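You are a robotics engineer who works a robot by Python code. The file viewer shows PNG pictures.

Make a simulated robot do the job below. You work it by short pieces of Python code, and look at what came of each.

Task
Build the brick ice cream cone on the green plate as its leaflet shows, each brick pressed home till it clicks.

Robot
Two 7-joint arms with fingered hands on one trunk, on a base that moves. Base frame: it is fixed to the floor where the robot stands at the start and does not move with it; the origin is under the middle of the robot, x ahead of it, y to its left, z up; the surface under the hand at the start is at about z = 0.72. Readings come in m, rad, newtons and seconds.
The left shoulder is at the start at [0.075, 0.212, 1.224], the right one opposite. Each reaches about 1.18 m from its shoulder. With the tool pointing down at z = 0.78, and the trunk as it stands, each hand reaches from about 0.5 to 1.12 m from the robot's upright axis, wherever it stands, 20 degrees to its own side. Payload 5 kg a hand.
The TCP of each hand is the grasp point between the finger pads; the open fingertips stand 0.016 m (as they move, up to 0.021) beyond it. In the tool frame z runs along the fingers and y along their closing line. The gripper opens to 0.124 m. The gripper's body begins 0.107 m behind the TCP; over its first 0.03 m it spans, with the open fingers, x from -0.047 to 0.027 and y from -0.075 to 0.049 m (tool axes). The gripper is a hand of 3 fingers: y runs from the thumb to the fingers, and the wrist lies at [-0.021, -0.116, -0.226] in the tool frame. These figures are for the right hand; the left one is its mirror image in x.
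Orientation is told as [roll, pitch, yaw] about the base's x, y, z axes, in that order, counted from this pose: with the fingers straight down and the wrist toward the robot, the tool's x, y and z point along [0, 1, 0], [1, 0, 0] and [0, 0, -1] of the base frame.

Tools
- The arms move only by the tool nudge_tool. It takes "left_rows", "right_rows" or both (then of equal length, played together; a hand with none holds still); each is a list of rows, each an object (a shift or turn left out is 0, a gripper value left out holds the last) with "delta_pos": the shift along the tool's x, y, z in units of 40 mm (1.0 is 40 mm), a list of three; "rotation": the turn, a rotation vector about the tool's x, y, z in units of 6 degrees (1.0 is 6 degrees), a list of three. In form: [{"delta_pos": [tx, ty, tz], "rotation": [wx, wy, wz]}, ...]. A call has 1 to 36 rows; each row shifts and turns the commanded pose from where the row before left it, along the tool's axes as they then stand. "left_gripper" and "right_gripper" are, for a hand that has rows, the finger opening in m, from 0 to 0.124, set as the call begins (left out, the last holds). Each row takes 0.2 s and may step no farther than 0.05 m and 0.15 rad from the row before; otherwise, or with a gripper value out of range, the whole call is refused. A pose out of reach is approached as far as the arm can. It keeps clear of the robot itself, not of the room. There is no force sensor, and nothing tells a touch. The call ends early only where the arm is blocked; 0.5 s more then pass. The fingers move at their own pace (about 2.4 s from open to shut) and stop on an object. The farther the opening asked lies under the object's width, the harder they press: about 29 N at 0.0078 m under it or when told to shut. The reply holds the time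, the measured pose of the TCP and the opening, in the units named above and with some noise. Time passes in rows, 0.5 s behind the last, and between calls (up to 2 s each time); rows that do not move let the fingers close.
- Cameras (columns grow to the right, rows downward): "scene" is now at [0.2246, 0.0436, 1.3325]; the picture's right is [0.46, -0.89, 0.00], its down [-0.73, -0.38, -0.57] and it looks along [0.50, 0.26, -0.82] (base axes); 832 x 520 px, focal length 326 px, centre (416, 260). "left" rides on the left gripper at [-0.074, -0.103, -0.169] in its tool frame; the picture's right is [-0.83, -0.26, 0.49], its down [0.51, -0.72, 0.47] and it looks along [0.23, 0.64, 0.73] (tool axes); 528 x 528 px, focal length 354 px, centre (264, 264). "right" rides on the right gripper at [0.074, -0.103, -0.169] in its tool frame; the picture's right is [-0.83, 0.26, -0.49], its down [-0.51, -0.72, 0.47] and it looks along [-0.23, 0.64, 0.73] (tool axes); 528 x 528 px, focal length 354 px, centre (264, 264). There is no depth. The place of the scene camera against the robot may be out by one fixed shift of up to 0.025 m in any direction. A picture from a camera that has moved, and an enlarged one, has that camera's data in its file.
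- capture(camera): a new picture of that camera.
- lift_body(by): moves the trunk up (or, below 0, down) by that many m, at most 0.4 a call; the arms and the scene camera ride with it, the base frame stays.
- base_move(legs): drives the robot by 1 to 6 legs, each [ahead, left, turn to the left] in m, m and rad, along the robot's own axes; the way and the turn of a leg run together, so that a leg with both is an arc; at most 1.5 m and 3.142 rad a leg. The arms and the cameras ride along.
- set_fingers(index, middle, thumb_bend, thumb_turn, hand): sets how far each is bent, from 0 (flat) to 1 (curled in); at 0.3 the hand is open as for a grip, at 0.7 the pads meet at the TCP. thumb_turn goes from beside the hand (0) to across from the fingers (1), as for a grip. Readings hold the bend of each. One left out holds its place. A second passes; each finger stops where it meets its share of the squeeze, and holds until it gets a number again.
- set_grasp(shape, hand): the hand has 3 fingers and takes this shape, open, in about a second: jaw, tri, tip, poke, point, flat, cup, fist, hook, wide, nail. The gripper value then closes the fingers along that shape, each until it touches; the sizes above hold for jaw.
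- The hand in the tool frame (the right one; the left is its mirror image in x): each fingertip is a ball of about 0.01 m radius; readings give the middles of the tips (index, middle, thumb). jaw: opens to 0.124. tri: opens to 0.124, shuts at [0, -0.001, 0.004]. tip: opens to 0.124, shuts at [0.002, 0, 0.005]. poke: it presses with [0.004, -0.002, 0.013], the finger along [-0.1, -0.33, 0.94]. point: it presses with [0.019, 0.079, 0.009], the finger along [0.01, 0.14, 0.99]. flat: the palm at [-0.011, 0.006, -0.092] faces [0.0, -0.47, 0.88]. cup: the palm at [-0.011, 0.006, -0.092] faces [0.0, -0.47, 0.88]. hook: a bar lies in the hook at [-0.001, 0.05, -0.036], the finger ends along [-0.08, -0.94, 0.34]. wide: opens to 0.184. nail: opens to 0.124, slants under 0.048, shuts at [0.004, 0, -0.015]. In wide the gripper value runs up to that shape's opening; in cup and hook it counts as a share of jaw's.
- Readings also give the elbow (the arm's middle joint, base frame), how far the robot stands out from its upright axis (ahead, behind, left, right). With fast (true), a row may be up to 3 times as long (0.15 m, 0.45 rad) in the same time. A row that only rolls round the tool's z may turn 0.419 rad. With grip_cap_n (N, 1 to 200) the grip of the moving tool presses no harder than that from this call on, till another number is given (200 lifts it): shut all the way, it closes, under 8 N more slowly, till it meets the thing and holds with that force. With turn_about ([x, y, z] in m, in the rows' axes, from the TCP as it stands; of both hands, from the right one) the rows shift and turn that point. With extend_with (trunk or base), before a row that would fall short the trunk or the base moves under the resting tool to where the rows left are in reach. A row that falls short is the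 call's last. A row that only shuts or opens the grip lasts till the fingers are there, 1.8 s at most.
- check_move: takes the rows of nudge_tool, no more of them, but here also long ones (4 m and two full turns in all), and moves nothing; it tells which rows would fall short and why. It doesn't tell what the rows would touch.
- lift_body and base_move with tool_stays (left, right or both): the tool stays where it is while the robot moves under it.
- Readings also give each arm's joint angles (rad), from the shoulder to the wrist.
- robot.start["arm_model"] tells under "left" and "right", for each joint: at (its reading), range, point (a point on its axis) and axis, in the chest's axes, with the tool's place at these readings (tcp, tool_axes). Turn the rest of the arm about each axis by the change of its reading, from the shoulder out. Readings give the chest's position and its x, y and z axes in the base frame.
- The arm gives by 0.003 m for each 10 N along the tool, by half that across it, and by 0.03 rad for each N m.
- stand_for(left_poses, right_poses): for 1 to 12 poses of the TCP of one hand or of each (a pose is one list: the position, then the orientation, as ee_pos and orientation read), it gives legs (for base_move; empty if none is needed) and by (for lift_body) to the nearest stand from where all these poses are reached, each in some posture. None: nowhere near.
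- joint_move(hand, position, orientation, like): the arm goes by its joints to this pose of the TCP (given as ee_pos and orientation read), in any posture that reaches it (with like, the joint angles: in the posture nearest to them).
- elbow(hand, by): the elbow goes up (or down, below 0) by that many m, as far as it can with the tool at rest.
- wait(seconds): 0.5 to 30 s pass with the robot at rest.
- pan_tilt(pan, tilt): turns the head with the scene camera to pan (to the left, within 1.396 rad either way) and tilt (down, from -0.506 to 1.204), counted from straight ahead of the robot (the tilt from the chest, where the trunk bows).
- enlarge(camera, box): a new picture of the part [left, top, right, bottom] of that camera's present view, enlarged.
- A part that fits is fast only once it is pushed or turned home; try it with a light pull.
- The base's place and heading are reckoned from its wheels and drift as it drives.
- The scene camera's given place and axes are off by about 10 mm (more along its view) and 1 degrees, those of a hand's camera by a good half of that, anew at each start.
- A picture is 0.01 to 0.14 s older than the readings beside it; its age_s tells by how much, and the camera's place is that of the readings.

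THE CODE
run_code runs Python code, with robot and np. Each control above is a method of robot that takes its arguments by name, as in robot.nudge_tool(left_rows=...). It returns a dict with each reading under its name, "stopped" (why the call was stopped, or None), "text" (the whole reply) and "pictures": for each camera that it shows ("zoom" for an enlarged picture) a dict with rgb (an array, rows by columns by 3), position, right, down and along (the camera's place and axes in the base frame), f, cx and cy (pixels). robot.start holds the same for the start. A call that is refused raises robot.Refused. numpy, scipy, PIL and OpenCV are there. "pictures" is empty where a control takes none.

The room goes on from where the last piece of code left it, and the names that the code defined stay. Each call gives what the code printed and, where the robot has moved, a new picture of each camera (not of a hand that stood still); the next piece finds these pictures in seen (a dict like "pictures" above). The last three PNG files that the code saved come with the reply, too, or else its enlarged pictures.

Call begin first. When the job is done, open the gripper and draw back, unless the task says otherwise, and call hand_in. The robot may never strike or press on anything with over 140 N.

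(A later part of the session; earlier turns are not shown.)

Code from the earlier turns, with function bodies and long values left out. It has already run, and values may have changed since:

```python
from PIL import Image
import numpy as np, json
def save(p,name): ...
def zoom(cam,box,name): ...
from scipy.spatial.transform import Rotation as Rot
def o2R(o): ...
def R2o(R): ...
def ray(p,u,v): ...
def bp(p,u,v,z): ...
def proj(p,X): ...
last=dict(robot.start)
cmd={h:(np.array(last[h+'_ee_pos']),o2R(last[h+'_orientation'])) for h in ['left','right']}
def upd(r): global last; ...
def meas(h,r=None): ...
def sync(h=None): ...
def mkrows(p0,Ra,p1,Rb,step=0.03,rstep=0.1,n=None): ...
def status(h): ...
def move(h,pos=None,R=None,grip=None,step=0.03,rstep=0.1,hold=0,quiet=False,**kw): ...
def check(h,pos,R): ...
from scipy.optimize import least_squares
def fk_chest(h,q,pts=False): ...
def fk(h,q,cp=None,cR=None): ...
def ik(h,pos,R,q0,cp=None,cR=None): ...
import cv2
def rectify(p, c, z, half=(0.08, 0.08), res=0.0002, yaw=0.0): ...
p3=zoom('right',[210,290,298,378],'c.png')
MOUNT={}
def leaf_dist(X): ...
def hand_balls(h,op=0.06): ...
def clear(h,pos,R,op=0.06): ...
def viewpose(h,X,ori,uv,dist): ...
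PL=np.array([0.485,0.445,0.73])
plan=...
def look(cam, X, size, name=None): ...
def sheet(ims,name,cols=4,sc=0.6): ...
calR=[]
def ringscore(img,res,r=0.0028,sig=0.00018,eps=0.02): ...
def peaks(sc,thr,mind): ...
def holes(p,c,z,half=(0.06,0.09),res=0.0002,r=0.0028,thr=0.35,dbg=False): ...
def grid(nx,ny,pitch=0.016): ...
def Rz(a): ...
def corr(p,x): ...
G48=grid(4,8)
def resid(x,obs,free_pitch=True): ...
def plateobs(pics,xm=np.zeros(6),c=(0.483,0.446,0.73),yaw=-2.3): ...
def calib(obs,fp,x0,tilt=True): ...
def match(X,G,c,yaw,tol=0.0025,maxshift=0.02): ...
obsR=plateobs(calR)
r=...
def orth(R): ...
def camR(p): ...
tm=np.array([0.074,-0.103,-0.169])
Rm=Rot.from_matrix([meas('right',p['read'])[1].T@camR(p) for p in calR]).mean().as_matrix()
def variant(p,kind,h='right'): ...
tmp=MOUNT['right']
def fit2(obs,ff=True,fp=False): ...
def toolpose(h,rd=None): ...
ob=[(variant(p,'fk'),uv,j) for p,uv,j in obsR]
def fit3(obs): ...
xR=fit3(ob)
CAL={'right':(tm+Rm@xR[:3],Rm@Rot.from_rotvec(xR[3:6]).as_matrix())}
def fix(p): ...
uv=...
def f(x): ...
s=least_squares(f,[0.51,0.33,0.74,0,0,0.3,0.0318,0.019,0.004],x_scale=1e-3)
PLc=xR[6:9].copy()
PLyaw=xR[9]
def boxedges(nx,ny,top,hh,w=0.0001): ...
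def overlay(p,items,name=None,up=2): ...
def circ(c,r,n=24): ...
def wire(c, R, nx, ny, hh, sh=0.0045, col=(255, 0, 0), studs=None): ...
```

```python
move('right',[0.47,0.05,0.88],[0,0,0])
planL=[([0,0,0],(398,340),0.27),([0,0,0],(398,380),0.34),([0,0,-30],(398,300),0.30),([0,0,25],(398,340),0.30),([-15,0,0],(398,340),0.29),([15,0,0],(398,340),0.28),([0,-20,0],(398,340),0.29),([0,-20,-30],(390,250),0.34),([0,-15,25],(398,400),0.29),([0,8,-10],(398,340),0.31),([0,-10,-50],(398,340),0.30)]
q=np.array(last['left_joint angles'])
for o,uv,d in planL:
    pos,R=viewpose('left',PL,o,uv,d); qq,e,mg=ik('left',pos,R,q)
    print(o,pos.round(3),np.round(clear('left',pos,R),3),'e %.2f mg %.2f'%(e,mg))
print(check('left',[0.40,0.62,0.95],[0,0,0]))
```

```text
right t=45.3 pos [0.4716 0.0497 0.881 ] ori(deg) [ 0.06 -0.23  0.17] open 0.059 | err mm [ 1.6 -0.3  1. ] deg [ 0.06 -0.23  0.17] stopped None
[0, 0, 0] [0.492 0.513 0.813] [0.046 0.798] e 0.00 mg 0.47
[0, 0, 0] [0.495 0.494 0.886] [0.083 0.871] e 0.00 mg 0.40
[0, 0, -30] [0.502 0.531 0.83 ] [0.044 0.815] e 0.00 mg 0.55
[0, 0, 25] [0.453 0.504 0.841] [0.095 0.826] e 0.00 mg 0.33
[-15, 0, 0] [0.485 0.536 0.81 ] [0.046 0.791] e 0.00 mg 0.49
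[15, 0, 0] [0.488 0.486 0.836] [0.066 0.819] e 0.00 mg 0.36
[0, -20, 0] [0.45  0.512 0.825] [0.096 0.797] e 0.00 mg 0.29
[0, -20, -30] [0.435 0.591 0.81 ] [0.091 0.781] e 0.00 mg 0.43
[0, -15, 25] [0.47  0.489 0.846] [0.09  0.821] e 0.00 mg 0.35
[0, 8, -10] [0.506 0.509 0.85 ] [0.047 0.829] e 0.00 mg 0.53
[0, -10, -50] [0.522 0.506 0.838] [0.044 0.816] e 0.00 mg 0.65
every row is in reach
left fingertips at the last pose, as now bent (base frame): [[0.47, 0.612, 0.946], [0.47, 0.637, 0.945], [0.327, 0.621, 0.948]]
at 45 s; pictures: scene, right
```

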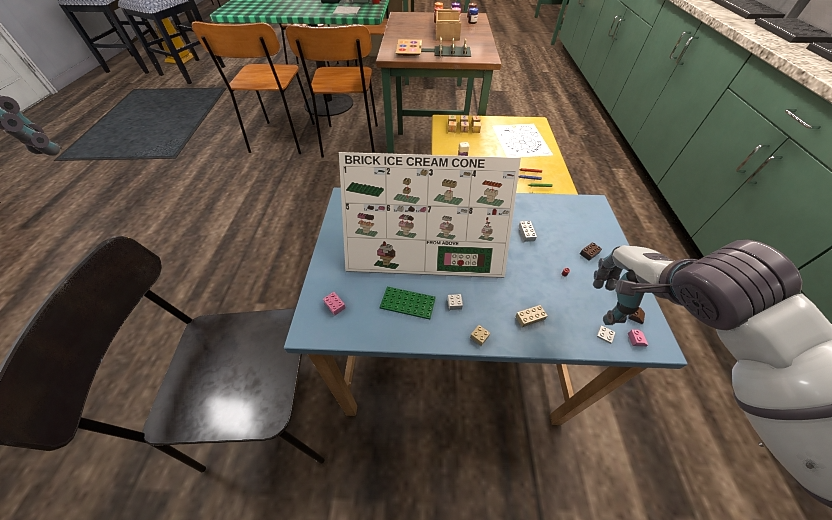

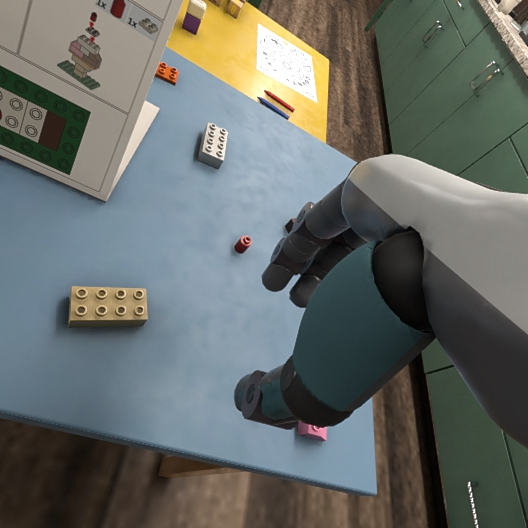

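```python
S3=seen['scene']
for uv in [(125,240),(160,265),(5,440),(75,440)]: print(bp(S3,*uv,0.8).round(2))
move('left',[0.40,0.62,0.95],[0,0,0],grip=0.06); print(last['left_elbow'])
calL=[]
for o,uv,d in planL:
    pos,R=viewpose('left',PL,o,uv,d)
    move('left',pos,R,hold=3,quiet=True); 
    calL.append(look('left',PL,240)); print(last['left_elbow'],last['stopped'])
sheet([p['rgb'] for p in calL],'a.png')
move('left',[0.42,0.62,0.90],[0,0,0])
```

```text
[0.45 1.19 0.8 ]
[0.39 1.04 0.8 ]
[0.01 1.04 0.8 ]
[0.04 0.93 0.8 ]
left t=48.5 pos [0.398  0.6222 0.9505] ori(deg) [ 0.06  0.06 -0.11] open 0.0591 | err mm [-2.   2.2  0.5] deg [ 0.06  0.06 -0.11] stopped None
[-0.0299, 0.914, 1.0194]
[0.0368, 0.7942, 0.9251] None
[0.0731, 0.7877, 0.934] None
[0.0484, 0.849, 0.9741] None
[0.0266, 0.7399, 0.8871] None
[-0.0135, 0.8262, 0.9302] None
[0.0826, 0.7587, 0.9213] None
[-0.0578, 0.8334, 0.928] None
[-0.0446, 0.9668, 1.1119] None
[0.0076, 0.724, 0.8772] None
[0.0902, 0.7916, 0.9441] None
[0.0541, 0.8471, 0.971] None
left t=73.6 pos [0.4178 0.6225 0.9005] ori(deg) [-0.29 -0.29  0.  ] open 0.0592 | err mm [-2.2  2.5  0.5] deg [-0.29 -0.29 -0.  ] stopped None
at 74 s; pictures: scene, left, a.png
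```

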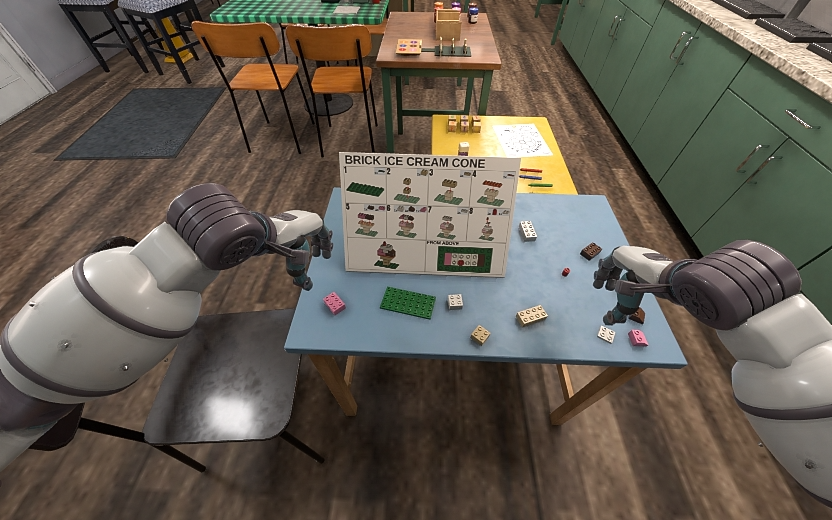

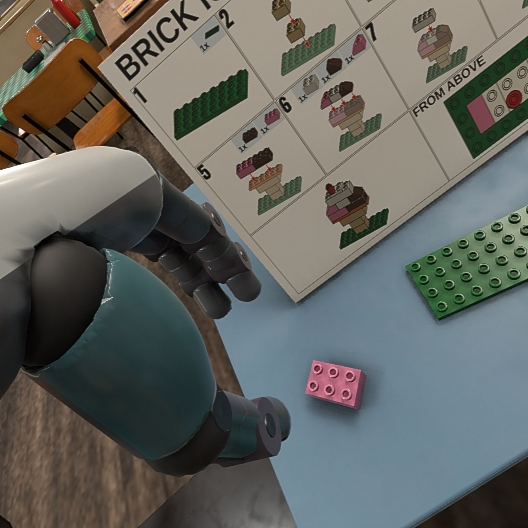

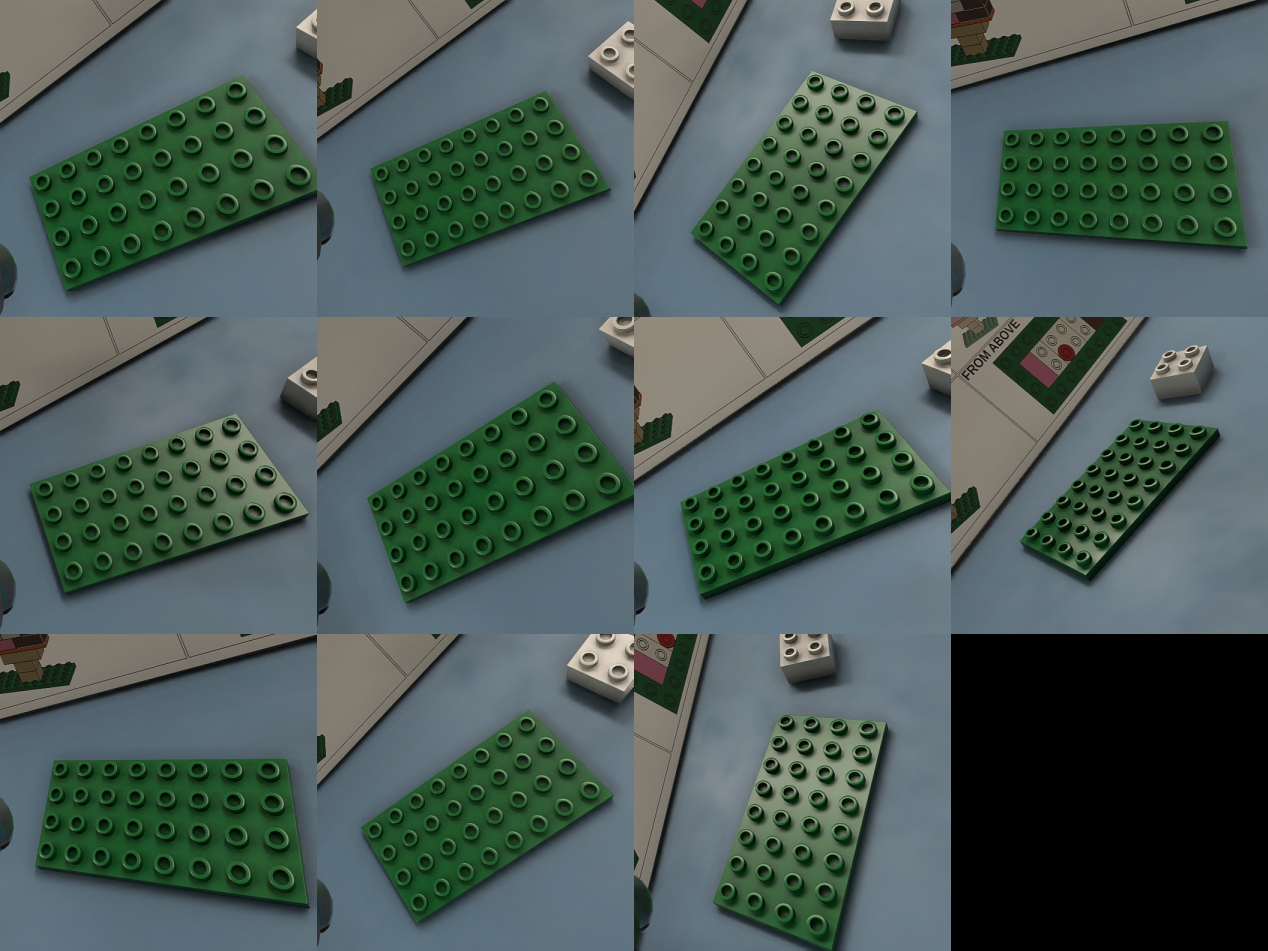

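```python
tmL=np.array([-0.074,-0.103,-0.169]); RmL=Rot.from_matrix([meas('left',p['read'])[1].T@camR(p) for p in calL]).mean().as_matrix()
MOUNT['left']=(tmL,RmL)
def plateobs2(pics,sc=1.0):
    obs=[]
    for q in pics:
        X,s=holes(q,PLc,PLc[2],thr=0.6,r=0.00285); i,j=match(X,G48*sc,PLc,PLyaw,0.003)
        obs.append((q,proj(q,X[i]),j))
    return obs
obL=plateobs2([variant(p,'fk','left') for p in calL]); print([len(o[2]) for o in obL])
xL=fit3(obL)
obL2=plateobs2([corr(variant(p,'fk','left'),xL[:6]) for p in calL]); print([len(o[2]) for o in obL2])
obL=[(a[0],b[1],b[2]) for a,b in zip(obL,obL2)]
xL=fit3(obL)
CAL['left']=(tmL+RmL@xL[:3],RmL@Rot.from_rotvec(xL[3:6]).as_matrix()); print(CAL['left'][0])
for h in CAL: MOUNT[h]=CAL[h]
print(xL[6:9]-xR[6:9])
```

```text
[31, 32, 28, 32, 23, 32, 32, 32, 32, 28, 30]
  mount mm [ 5.66 -2.96  8.2 ] deg [ 0.21 -0.37 -0.2 ] plate [0.4807 0.4479 0.732 ] yaw -2.33 | rms of means 0.74, mean sd 0.151
[32, 32, 30, 32, 29, 32, 32, 32, 32, 32, 31]
  mount mm [ 5.71 -3.1   8.35] deg [ 0.19 -0.38 -0.21] plate [0.4808 0.4479 0.7321] yaw -2.28 | rms of means 0.74, mean sd 0.143
[-0.07837284 -0.09690538 -0.16153944]
[-0.00011325 -0.00134139  0.00263988]
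at 74 s; pictures: none, as the robot has not moved
```

```python
off=PLc-bp(S3,407.5,301.5,PLc[2]); print(off)
ZB=0.72+0.0192+0.0045; ZP=0.72+0.0064+0.0045
ap={'pink23':((333,300),2,3,ZB),'white22':((455,299),2,2,ZB),'tanA':((480,332),2,2,ZB),'tan24':((532,313),2,4,ZB),'wplate':((607,333),2,2,ZP),'pinkS':((637,336),2,1,ZB),'brownS':((637,311),2,1,ZB),'tanB':((625,287),2,2,ZB),'brown23':((591,248),2,3,ZB),'red':((566,270),1,1,ZB),'white24':((528,228),2,4,ZB)}
B={}
for k,(uv,nx,ny,z) in ap.items():
    B[k]=dict(c=bp(S3,*uv,z)+off,nx=nx,ny=ny,yaw=0); print(k,B[k]['c'].round(3))
def fitgrid(X,s,G,c,yaws=None,maxshift=0.02,tol=0.002):
    best=None
    for yaw in (np.radians(np.arange(-90,90,4)) if yaws is None else yaws):
        W=G[:,:2]@Rz(yaw)[:2,:2].T
        for a in X[:,:2]:
            for w in W:
                cc=a-w
                if np.linalg.norm(cc-c[:2])>maxshift: continue
                D=np.linalg.norm(X[:,None,:2]-(W+cc)[None],axis=2); d=D.min(1); ok=d<tol
                sc=(s[ok]*(1-0.3*(d[ok]/tol)**2)).sum()-np.linalg.norm(cc-c[:2])*10
                if best is None or sc>best[0]: best=(sc,np.nonzero(ok)[0],D.argmin(1)[ok],cc,yaw)
    _,i,j,cc,yaw=best
    if len(i)>1:
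        s_=least_squares(lambda x:(G[j,:2]@Rz(x[2])[:2,:2].T+x[:2]-X[i,:2]).ravel()*1000,[*cc,yaw],x_scale=1e-3); cc=s_.x[:2];yaw=s_.x[2]; rms=np.sqrt(np.mean(s_.fun**2))
    else: rms=0
    return cc,yaw,i,j,rms
def locate(k,cam='right',size=None,thr=0.55,maxshift=0.02,p=None):
    b=B[k]
    if p is None:
        pt,Rt=toolpose(cam); dist=np.linalg.norm(pt+Rt@CAL[cam][0]-b['c'])
        size=size or int(max(88,354*(max(b['nx'],b['ny'])*0.016+0.06)/dist))
        p=fix(look(cam,b['c'],size))
    hw=max(b['nx'],b['ny'])*0.008+0.025
    X,s=holes(p,b['c'],b['c'][2],(hw,hw),0.00015,0.00285,thr)
    G=grid(b['nx'],b['ny']); cc,yaw,i,j,rms=fitgrid(X,s,G,b['c'],maxshift=maxshift)
    b['c']=np.r_[cc,b['c'][2]]; b['yaw']=yaw; b['p']=p
    print(k,b['c'].round(4),'yaw %.2f'%np.degrees(yaw),'n',len(i),'/',len(G),'rms %.2f'%rms,'score',s[i].round(2))
    return overlay(p,[wire(b['c'],Rz(yaw),b['nx'],b['ny'],b['c'][2]-0.0045-0.72)],up=1)
ims=[]
ims.append(locate('pink23','left'))
for ks,o in [(['tan24'],[0,0,0]),(['tanA'],[0,0,0]),(['white22'],[0,0,0])]:
    pos,R=viewpose('right',B[ks[0]]['c'],o,(160,380),0.28); print(pos.round(3),clear('right',pos,R))
    move('right',pos,R,hold=2,quiet=True)
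    for k in ks: ims.append(locate(k))
sheet(ims,'a.png',2,1)
```

```text
[0.02255155 0.00308228 0.        ]
pink23 [0.44  0.625 0.744]
white22 [0.503 0.336 0.744]
tanA [0.428 0.269 0.744]
tan24 [0.502 0.153 0.744]
wplate [ 0.492 -0.019  0.731]
pinkS [ 0.49  -0.077  0.744]
brownS [ 0.558 -0.09   0.744]
tanB [ 0.624 -0.075  0.744]
brown23 [ 0.741 -0.008  0.744]
red [0.649 0.065 0.744]
white24 [0.783 0.161 0.744]
pink23 [0.4379 0.6237 0.7437] yaw -36.93 n 6 / 6 rms 0.07 score [0.83 0.84 0.85 0.85 0.85 0.85]
[0.532 0.115 0.832] (np.float64(0.10834712693856138), np.float64(0.8166941032433602))
tan24 [0.5001 0.1541 0.7437] yaw 30.09 n 8 / 8 rms 0.04 score [0.8  0.84 0.73 0.87 0.76 0.88 0.83 0.87]
[0.458 0.231 0.832] (np.float64(0.12240014963013922), np.float64(0.8166941032433602))
tanA [0.4259 0.2679 0.7437] yaw -29.99 n 4 / 4 rms 0.03 score [0.85 0.82 0.85 0.82]
[0.533 0.297 0.832] (np.float64(0.04937916562528537), np.float64(0.8166941032433602))
white22 [0.5011 0.3356 0.7437] yaw 14.76 n 4 / 4 rms 0.03 score [0.84 0.85 0.83 0.84]
at 78 s; pictures: scene, right, a.png
```

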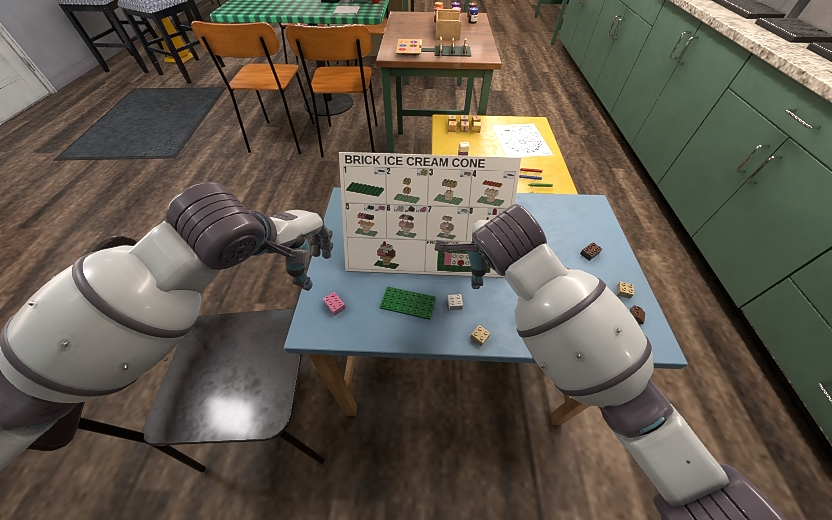

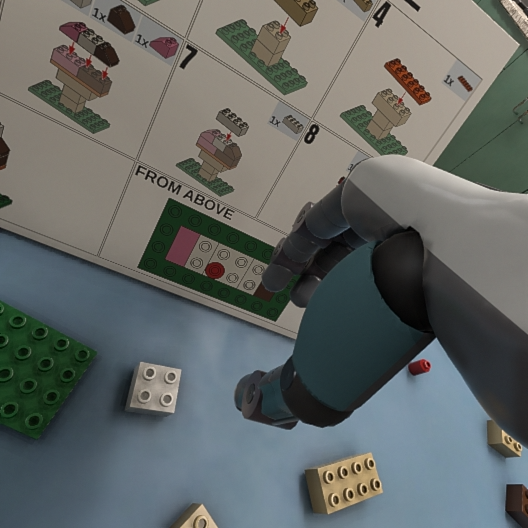

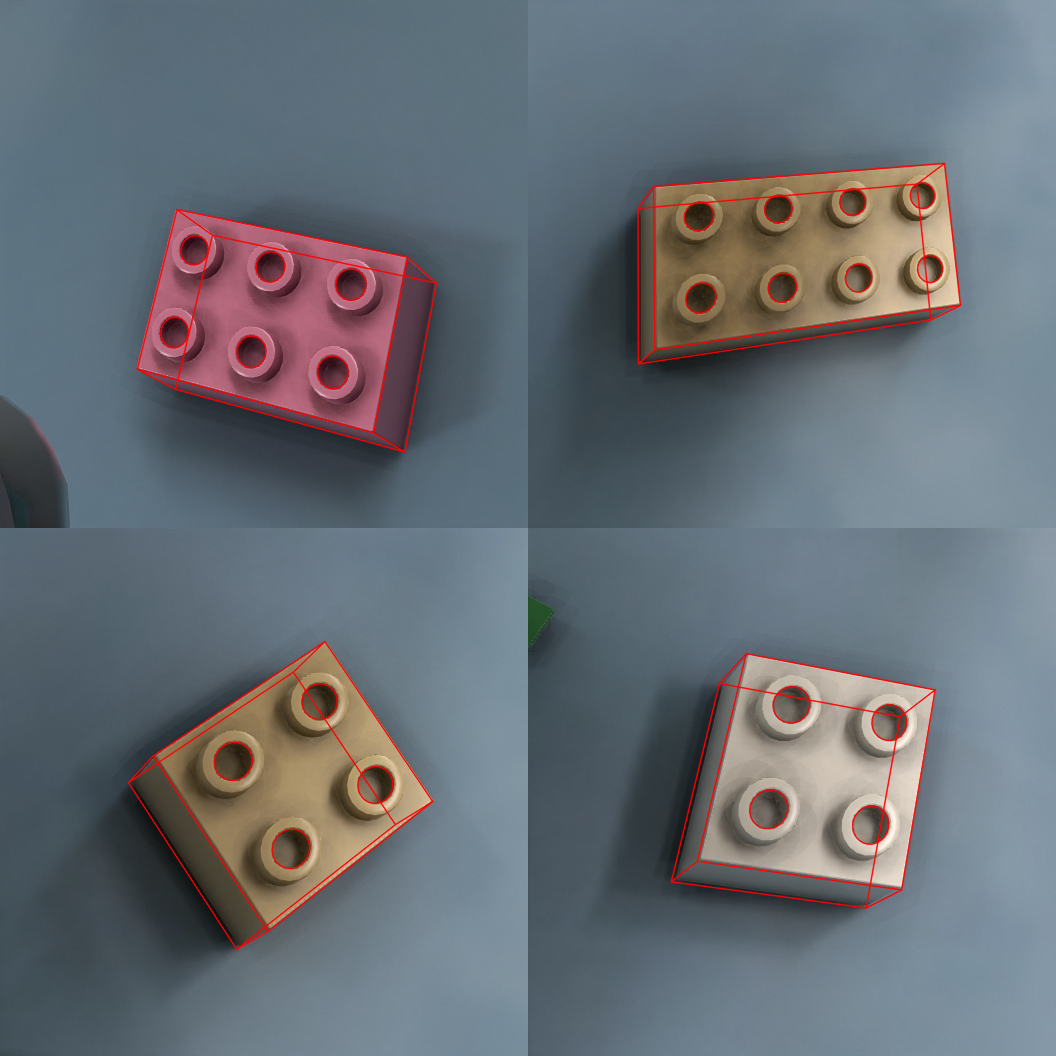

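```python
ims=[]
for ks,o in [(['wplate','pinkS'],[0,0,0]),(['brownS','tanB'],[0,0,0]),(['brown23','red'],[0,0,0]),(['white24'],[0,0,20])]:
    c=np.mean([B[k]['c'] for k in ks],0)
    pos,R=viewpose('right',c,o,(140,370),0.30); print(pos.round(3),clear('right',pos,R))
    move('right',pos,R,hold=2,quiet=True)
    for k in ks: ims.append(locate(k))
sheet(ims,'a.png',4,0.7)
```

```text
[ 0.514 -0.1    0.846] (np.float64(0.31056561626079426), np.float64(0.831007614466195))
wplate [ 0.4895 -0.0193  0.7309] yaw -22.53 n 4 / 4 rms 0.07 score [0.84 0.85 0.85 0.85]
pinkS [ 0.4903 -0.0805  0.7437] yaw 9.56 n 2 / 2 rms 0.03 score [0.84 0.81]
[ 0.614 -0.135  0.852] (np.float64(0.33124526399725923), np.float64(0.837407614466195))
brownS [ 0.5599 -0.091   0.7437] yaw -18.70 n 2 / 2 rms 0.00 score [0.87 0.88]
tanB [ 0.6258 -0.0818  0.7437] yaw 82.07 n 4 / 4 rms 0.05 score [0.76 0.65 0.74 0.73]
[ 0.718 -0.024  0.852] (np.float64(0.19459717426621737), np.float64(0.837407614466195))
brown23 [ 0.7365 -0.0124  0.7437] yaw 48.10 n 6 / 6 rms 0.51 score [0.62 0.6  0.58 0.57 0.57 0.6 ]
red [0.6538 0.0603 0.7437] yaw -90.00 n 1 / 1 rms 0.00 score [0.81]
[0.823 0.12  0.852] (np.float64(0.06999556923810621), np.float64(0.837407614466195))
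white24 [0.7823 0.1565 0.7437] yaw -74.89 n 8 / 8 rms 0.12 score [0.84 0.86 0.82 0.87 0.82 0.85 0.81 0.84]
at 87 s; pictures: scene, right, a.png
```

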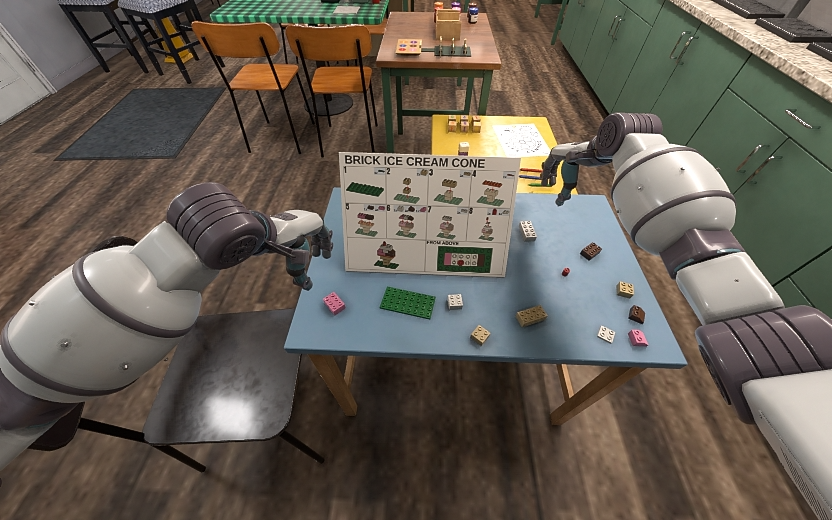

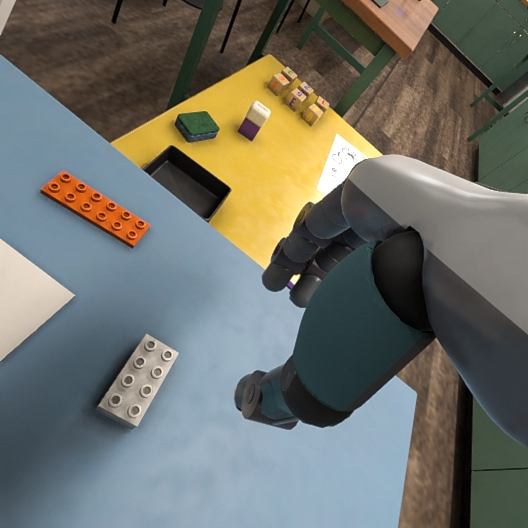

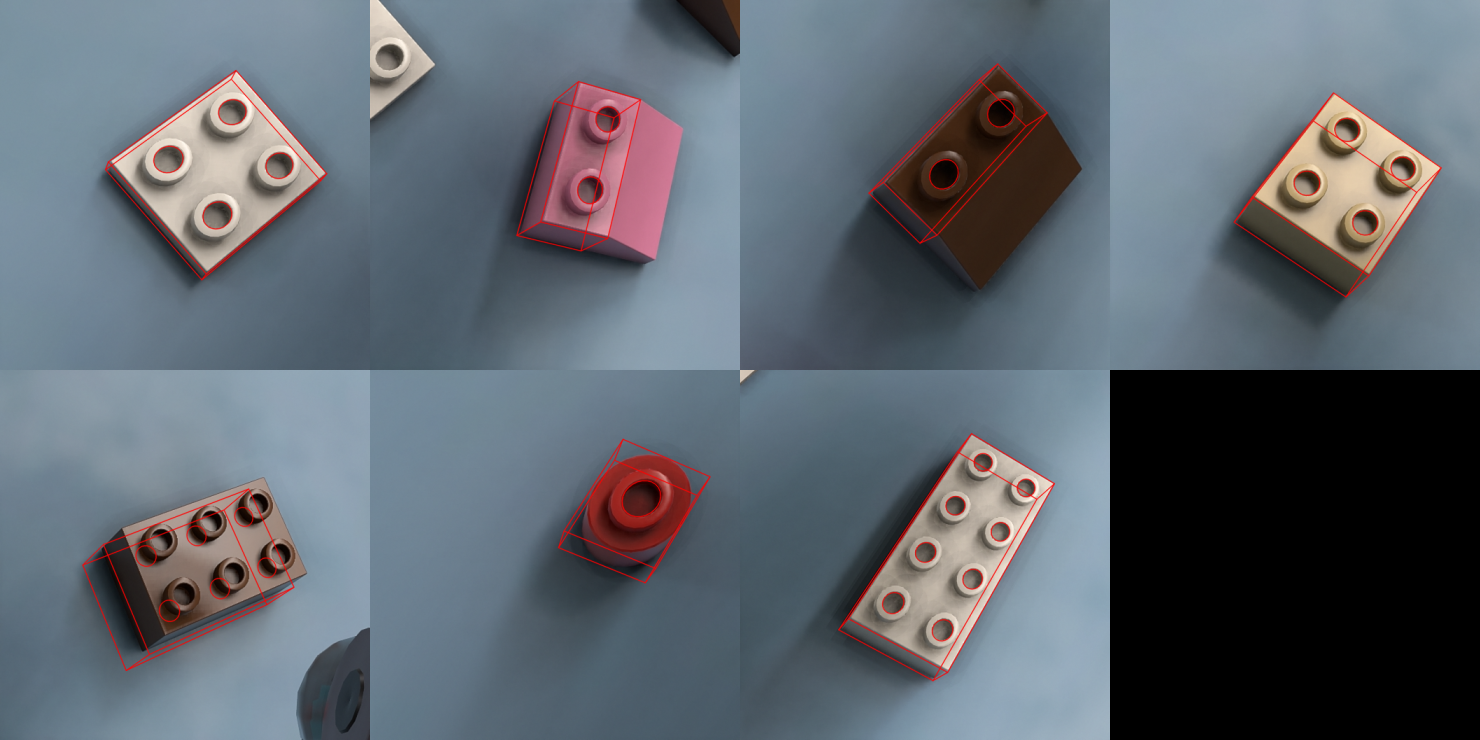

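```python
def full(cam):
    p=dict(robot.capture(camera=cam)['pictures'][cam]); p['cam']=cam; p['read']={k:v for k,v in last.items() if k not in('text','arm_model','pictures')}
    return fix(p) if cam!='scene' else p
P1=full('right')
B['orange']=dict(c=bp(P1,97,208,ZP),nx=2,ny=6,yaw=0)
im=locate('orange'); Image.fromarray(im).save('a.png')
print('foot corner',bp(P1,74.5,296,0.721).round(3), bp(P1,0,360,0.721).round(3), bp(P1,0,238,0.721).round(3))
print('table back edge',bp(P1,0,55,0.72).round(3),bp(P1,415,390,0.72).round(3))
move('right',[0.60,0.02,0.90],[0,0,45],hold=2); P2=full('right'); save(P2,'b.png')
```

```text
orange [0.8654 0.3016 0.7309] yaw 17.30 n 12 / 12 rms 0.28 score [0.89 0.89 0.89 0.88 0.88 0.89 0.89 0.89 0.9  0.88 0.88 0.89]
foot corner [0.795 0.244 0.721] [0.728 0.235 0.721] [0.785 0.318 0.721]
table back edge [0.912 0.505 0.72 ] [ 1.012 -0.095  0.72 ]
right t=89.4 pos [0.6005 0.0202 0.9024] ori(deg) [-0.29  0.   45.21] open 0.059 | err mm [0.5 0.2 2.4] deg [-0.2  -0.2   0.21] stopped None
at 89 s; pictures: scene, right, a.png, b.png
```

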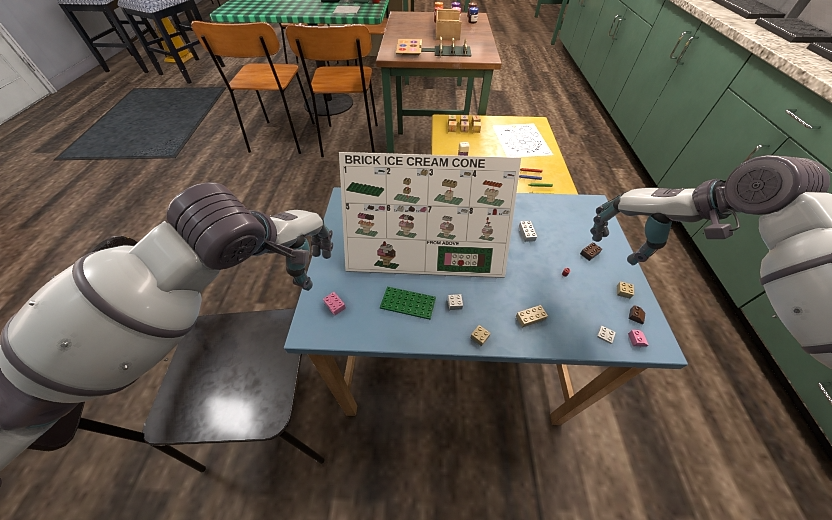

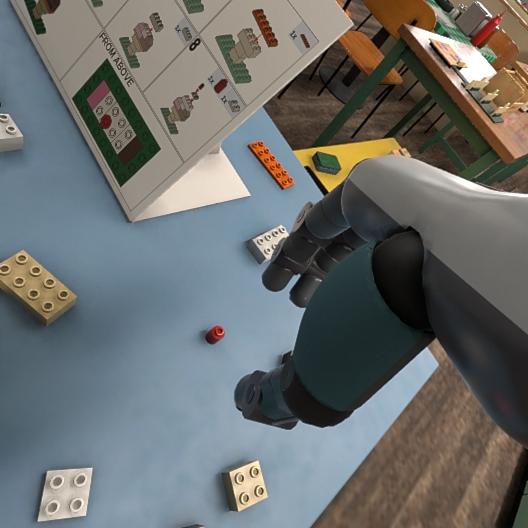

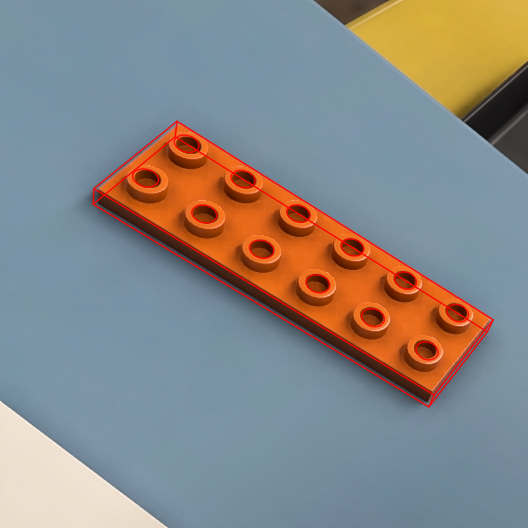

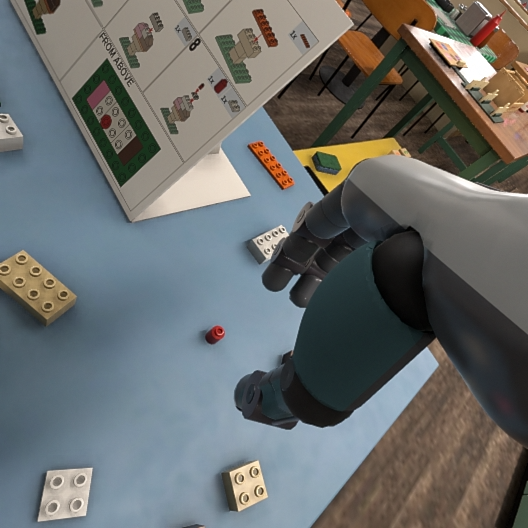

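```python
br=bp(P2,130,221,0.722); fc=bp(P2,249,196,0.721); print('br',br.round(4),'foot',fc.round(4), 'base dir pt',bp(P2,13,0,0.722).round(4))
nn=np.array([0.987,0.16,0]); dd=np.array([-0.16,0.987,0])
o,d=ray(P2,353,24); t=((br-o)@dd)/(d@dd); tr=o+t*d; print('top right',tr.round(4),np.degrees(np.arctan2((tr-br)@nn,tr[2]-br[2])),np.linalg.norm(tr-br))
o,d=ray(P2,219,152); print('strut foot',bp(P2,219,152,0.723).round(3))
pa=B['orange']['p']; ca=B['orange']['c'].copy()
locate('orange'); pb=B['orange']['p']; cb=B['orange']['c'].copy()
def tri(rays):
    A=sum(np.eye(3)-np.outer(d,d) for o,d in rays); b=sum((np.eye(3)-np.outer(d,d))@o for o,d in rays); return np.linalg.solve(A,b)
def rayto(p,X): d=X-p['position']; return p['position'],d/np.linalg.norm(d)
print('orange tri',tri([rayto(pa,ca),rayto(pb,cb)]).round(4))
pa=B['wplate']['p']; ca=B['wplate']['c'].copy(); im=locate('wplate'); print('wplate tri',tri([rayto(pa,ca),rayto(B['wplate']['p'],B['wplate']['c'])]).round(4))
pa=B['tan24']['p']; ca=B['tan24']['c'].copy(); im2=locate('tan24'); print('tan24 tri',tri([rayto(pa,ca),rayto(B['tan24']['p'],B['tan24']['c'])]).round(4))
pa=B['red']['p']; ca=B['red']['c'].copy(); im3=locate('red'); print('red tri',tri([rayto(pa,ca),rayto(B['red']['p'],B['red']['c'])]).round(4))
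save(pb,'a.png'); Image.fromarray(im3).save('b.png')
```

```text
br [0.607  0.2164 0.722 ] foot [0.7938 0.2436 0.721 ] base dir pt [0.5568 0.5759 0.722 ]
top right [0.7555 0.2404 0.9823] 30.006130145582308 0.3006224366099491
strut foot [0.775 0.325 0.723]
orange [0.8674 0.3014 0.7309] yaw 17.48 n 12 / 12 rms 0.14 score [0.91 0.91 0.91 0.91 0.91 0.91 0.91 0.91 0.91 0.91 0.9  0.9 ]
orange tri [0.8645 0.3    0.7331]
wplate [ 0.4885 -0.019   0.7309] yaw -22.65 n 4 / 4 rms 0.09 score [0.85 0.84 0.85 0.86]
wplate tri [ 0.4883 -0.0191  0.7349]
tan24 [0.5    0.1495 0.7437] yaw 30.15 n 8 / 8 rms 0.21 score [0.86 0.86 0.88 0.86 0.87 0.86 0.86 0.82]
tan24 tri [0.5014 0.1529 0.737 ]
red [0.6504 0.0586 0.7437] yaw -90.00 n 1 / 1 rms 0.00 score [0.86]
red tri [0.6554 0.0603 0.7348]
at 89 s; pictures: a.png, b.png
```

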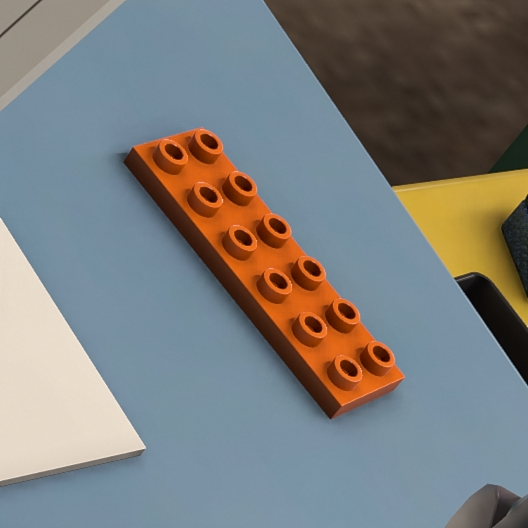

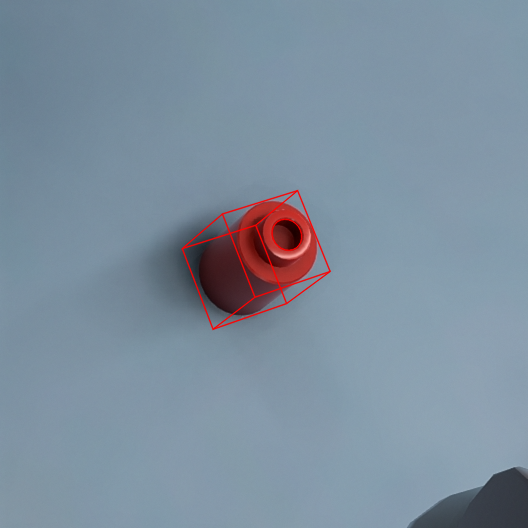

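```python
LB=np.array([0.605,0.214,0.72]); LA=LB+0.428*np.array([-0.145,0.989,0])
def grasp_pose(c,yaw,zb,hgt=0.0195,xo=-0.004,h='right'):
    R=o2R([0,0,yaw]); s=1 if h=='right' else -1
    return np.r_[c[:2],zb+hgt]-R@np.array([xo*s,0,0]),R
b=B['tanA']; pos,R=grasp_pose(b['c'],b['yaw'],0.72)
print(check('right',pos+[0,0,0.05],R))
move('right',[0.50,0.12,0.88],[0,0,0],quiet=True)
move('right',pos+[0,0,0.045],R,grip=0.054,hold=2)
print(last['right_joint angles'])
im=locate('tanA'); Image.fromarray(im).save('a.png')
print((toolpose('right')[0]-cmd['right'][0])*1000)
```

```text
every row is in reach
right fingertips at the last pose, as now bent (base frame): [[0.466, 0.259, 0.784], [0.455, 0.238, 0.784], [0.393, 0.291, 0.785]]
right t=93.9 pos [0.4292 0.2696 0.7858] ori(deg) [ -0.06  -0.11 -29.79] open 0.0542 | err mm [ 1.3 -1.8  1.3] deg [-0.11 -0.07  0.2 ] stopped None
[0.63, 0.295, -0.75, 2.037, -0.23, -1.824, 1.194]
tanA [0.423  0.2696 0.7437] yaw -30.02 n 3 / 4 rms 0.07 score [0.86 0.87 0.79]
[-0.081346   -0.35226845  0.43517892]
at 94 s; pictures: scene, right, a.png
```

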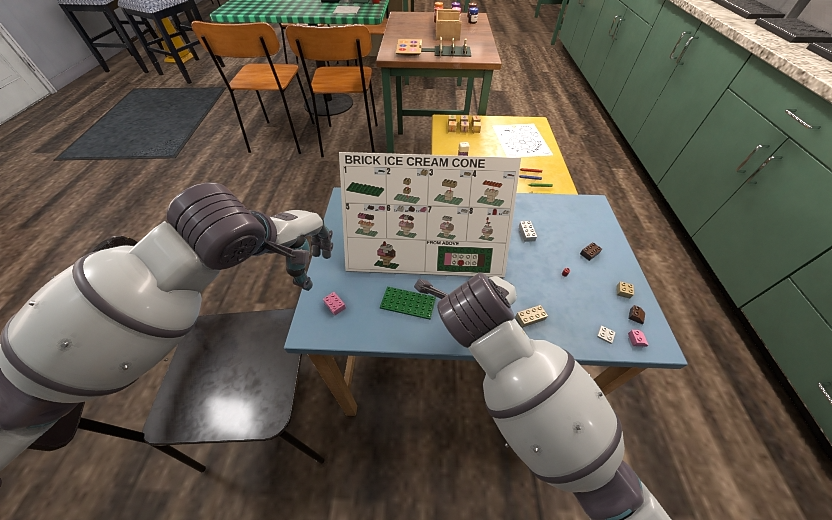

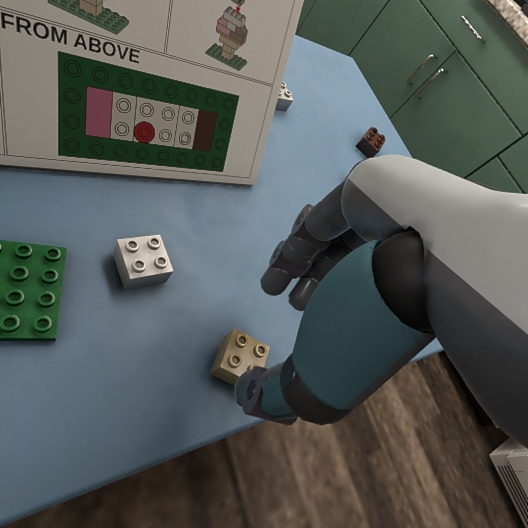

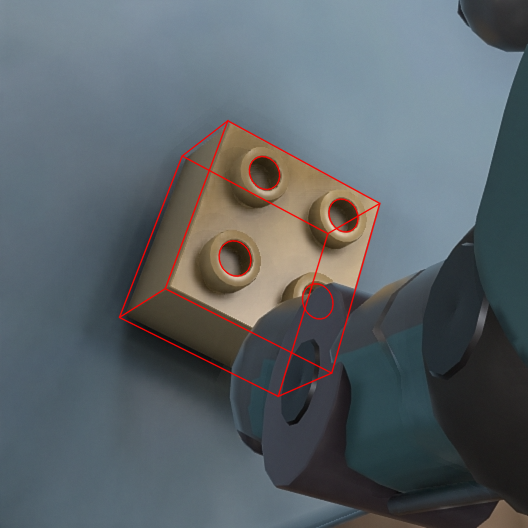

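```python
def tipcircles(p,h,col=(0,255,0),pose=None):
    pt,Rt=pose or p['tool']; L=[]
    for t_ in p['read'][h+'_fingertips']:
        c=pt+Rt@np.array(t_); d=c-p['position']; d/=np.linalg.norm(d); a=np.cross(d,[0,0,1]); a/=np.linalg.norm(a); b_=np.cross(d,a)
        t=np.linspace(0,2*np.pi,30); L.append(c+0.01*(np.outer(np.cos(t),a)+np.outer(np.sin(t),b_)))
    return (L,col)
p=fix(look('right',toolpose('right')[0],200))
q=dict(p); pt,Rt=p['tool']; q['position']=pt+Rt@tm; q['right'],q['down'],q['along']=(Rt@Rm).T
img=overlay(p,[tipcircles(p,'right')])
L,_=tipcircles(q,'right')
for l in L: cv2.polylines(img,[((proj(q,l)*2-0.5)*16).round().astype('int32')],False,(255,255,0),1,cv2.LINE_AA,4)
Image.fromarray(img).save('a.png'); print(last['right_fingertips'])
```

```text
[[0.008, 0.0366, 0.0041], [-0.0152, 0.0371, 0.0051], [0.0003, -0.0384, 0.0043]]
at 94 s; pictures: a.png
```

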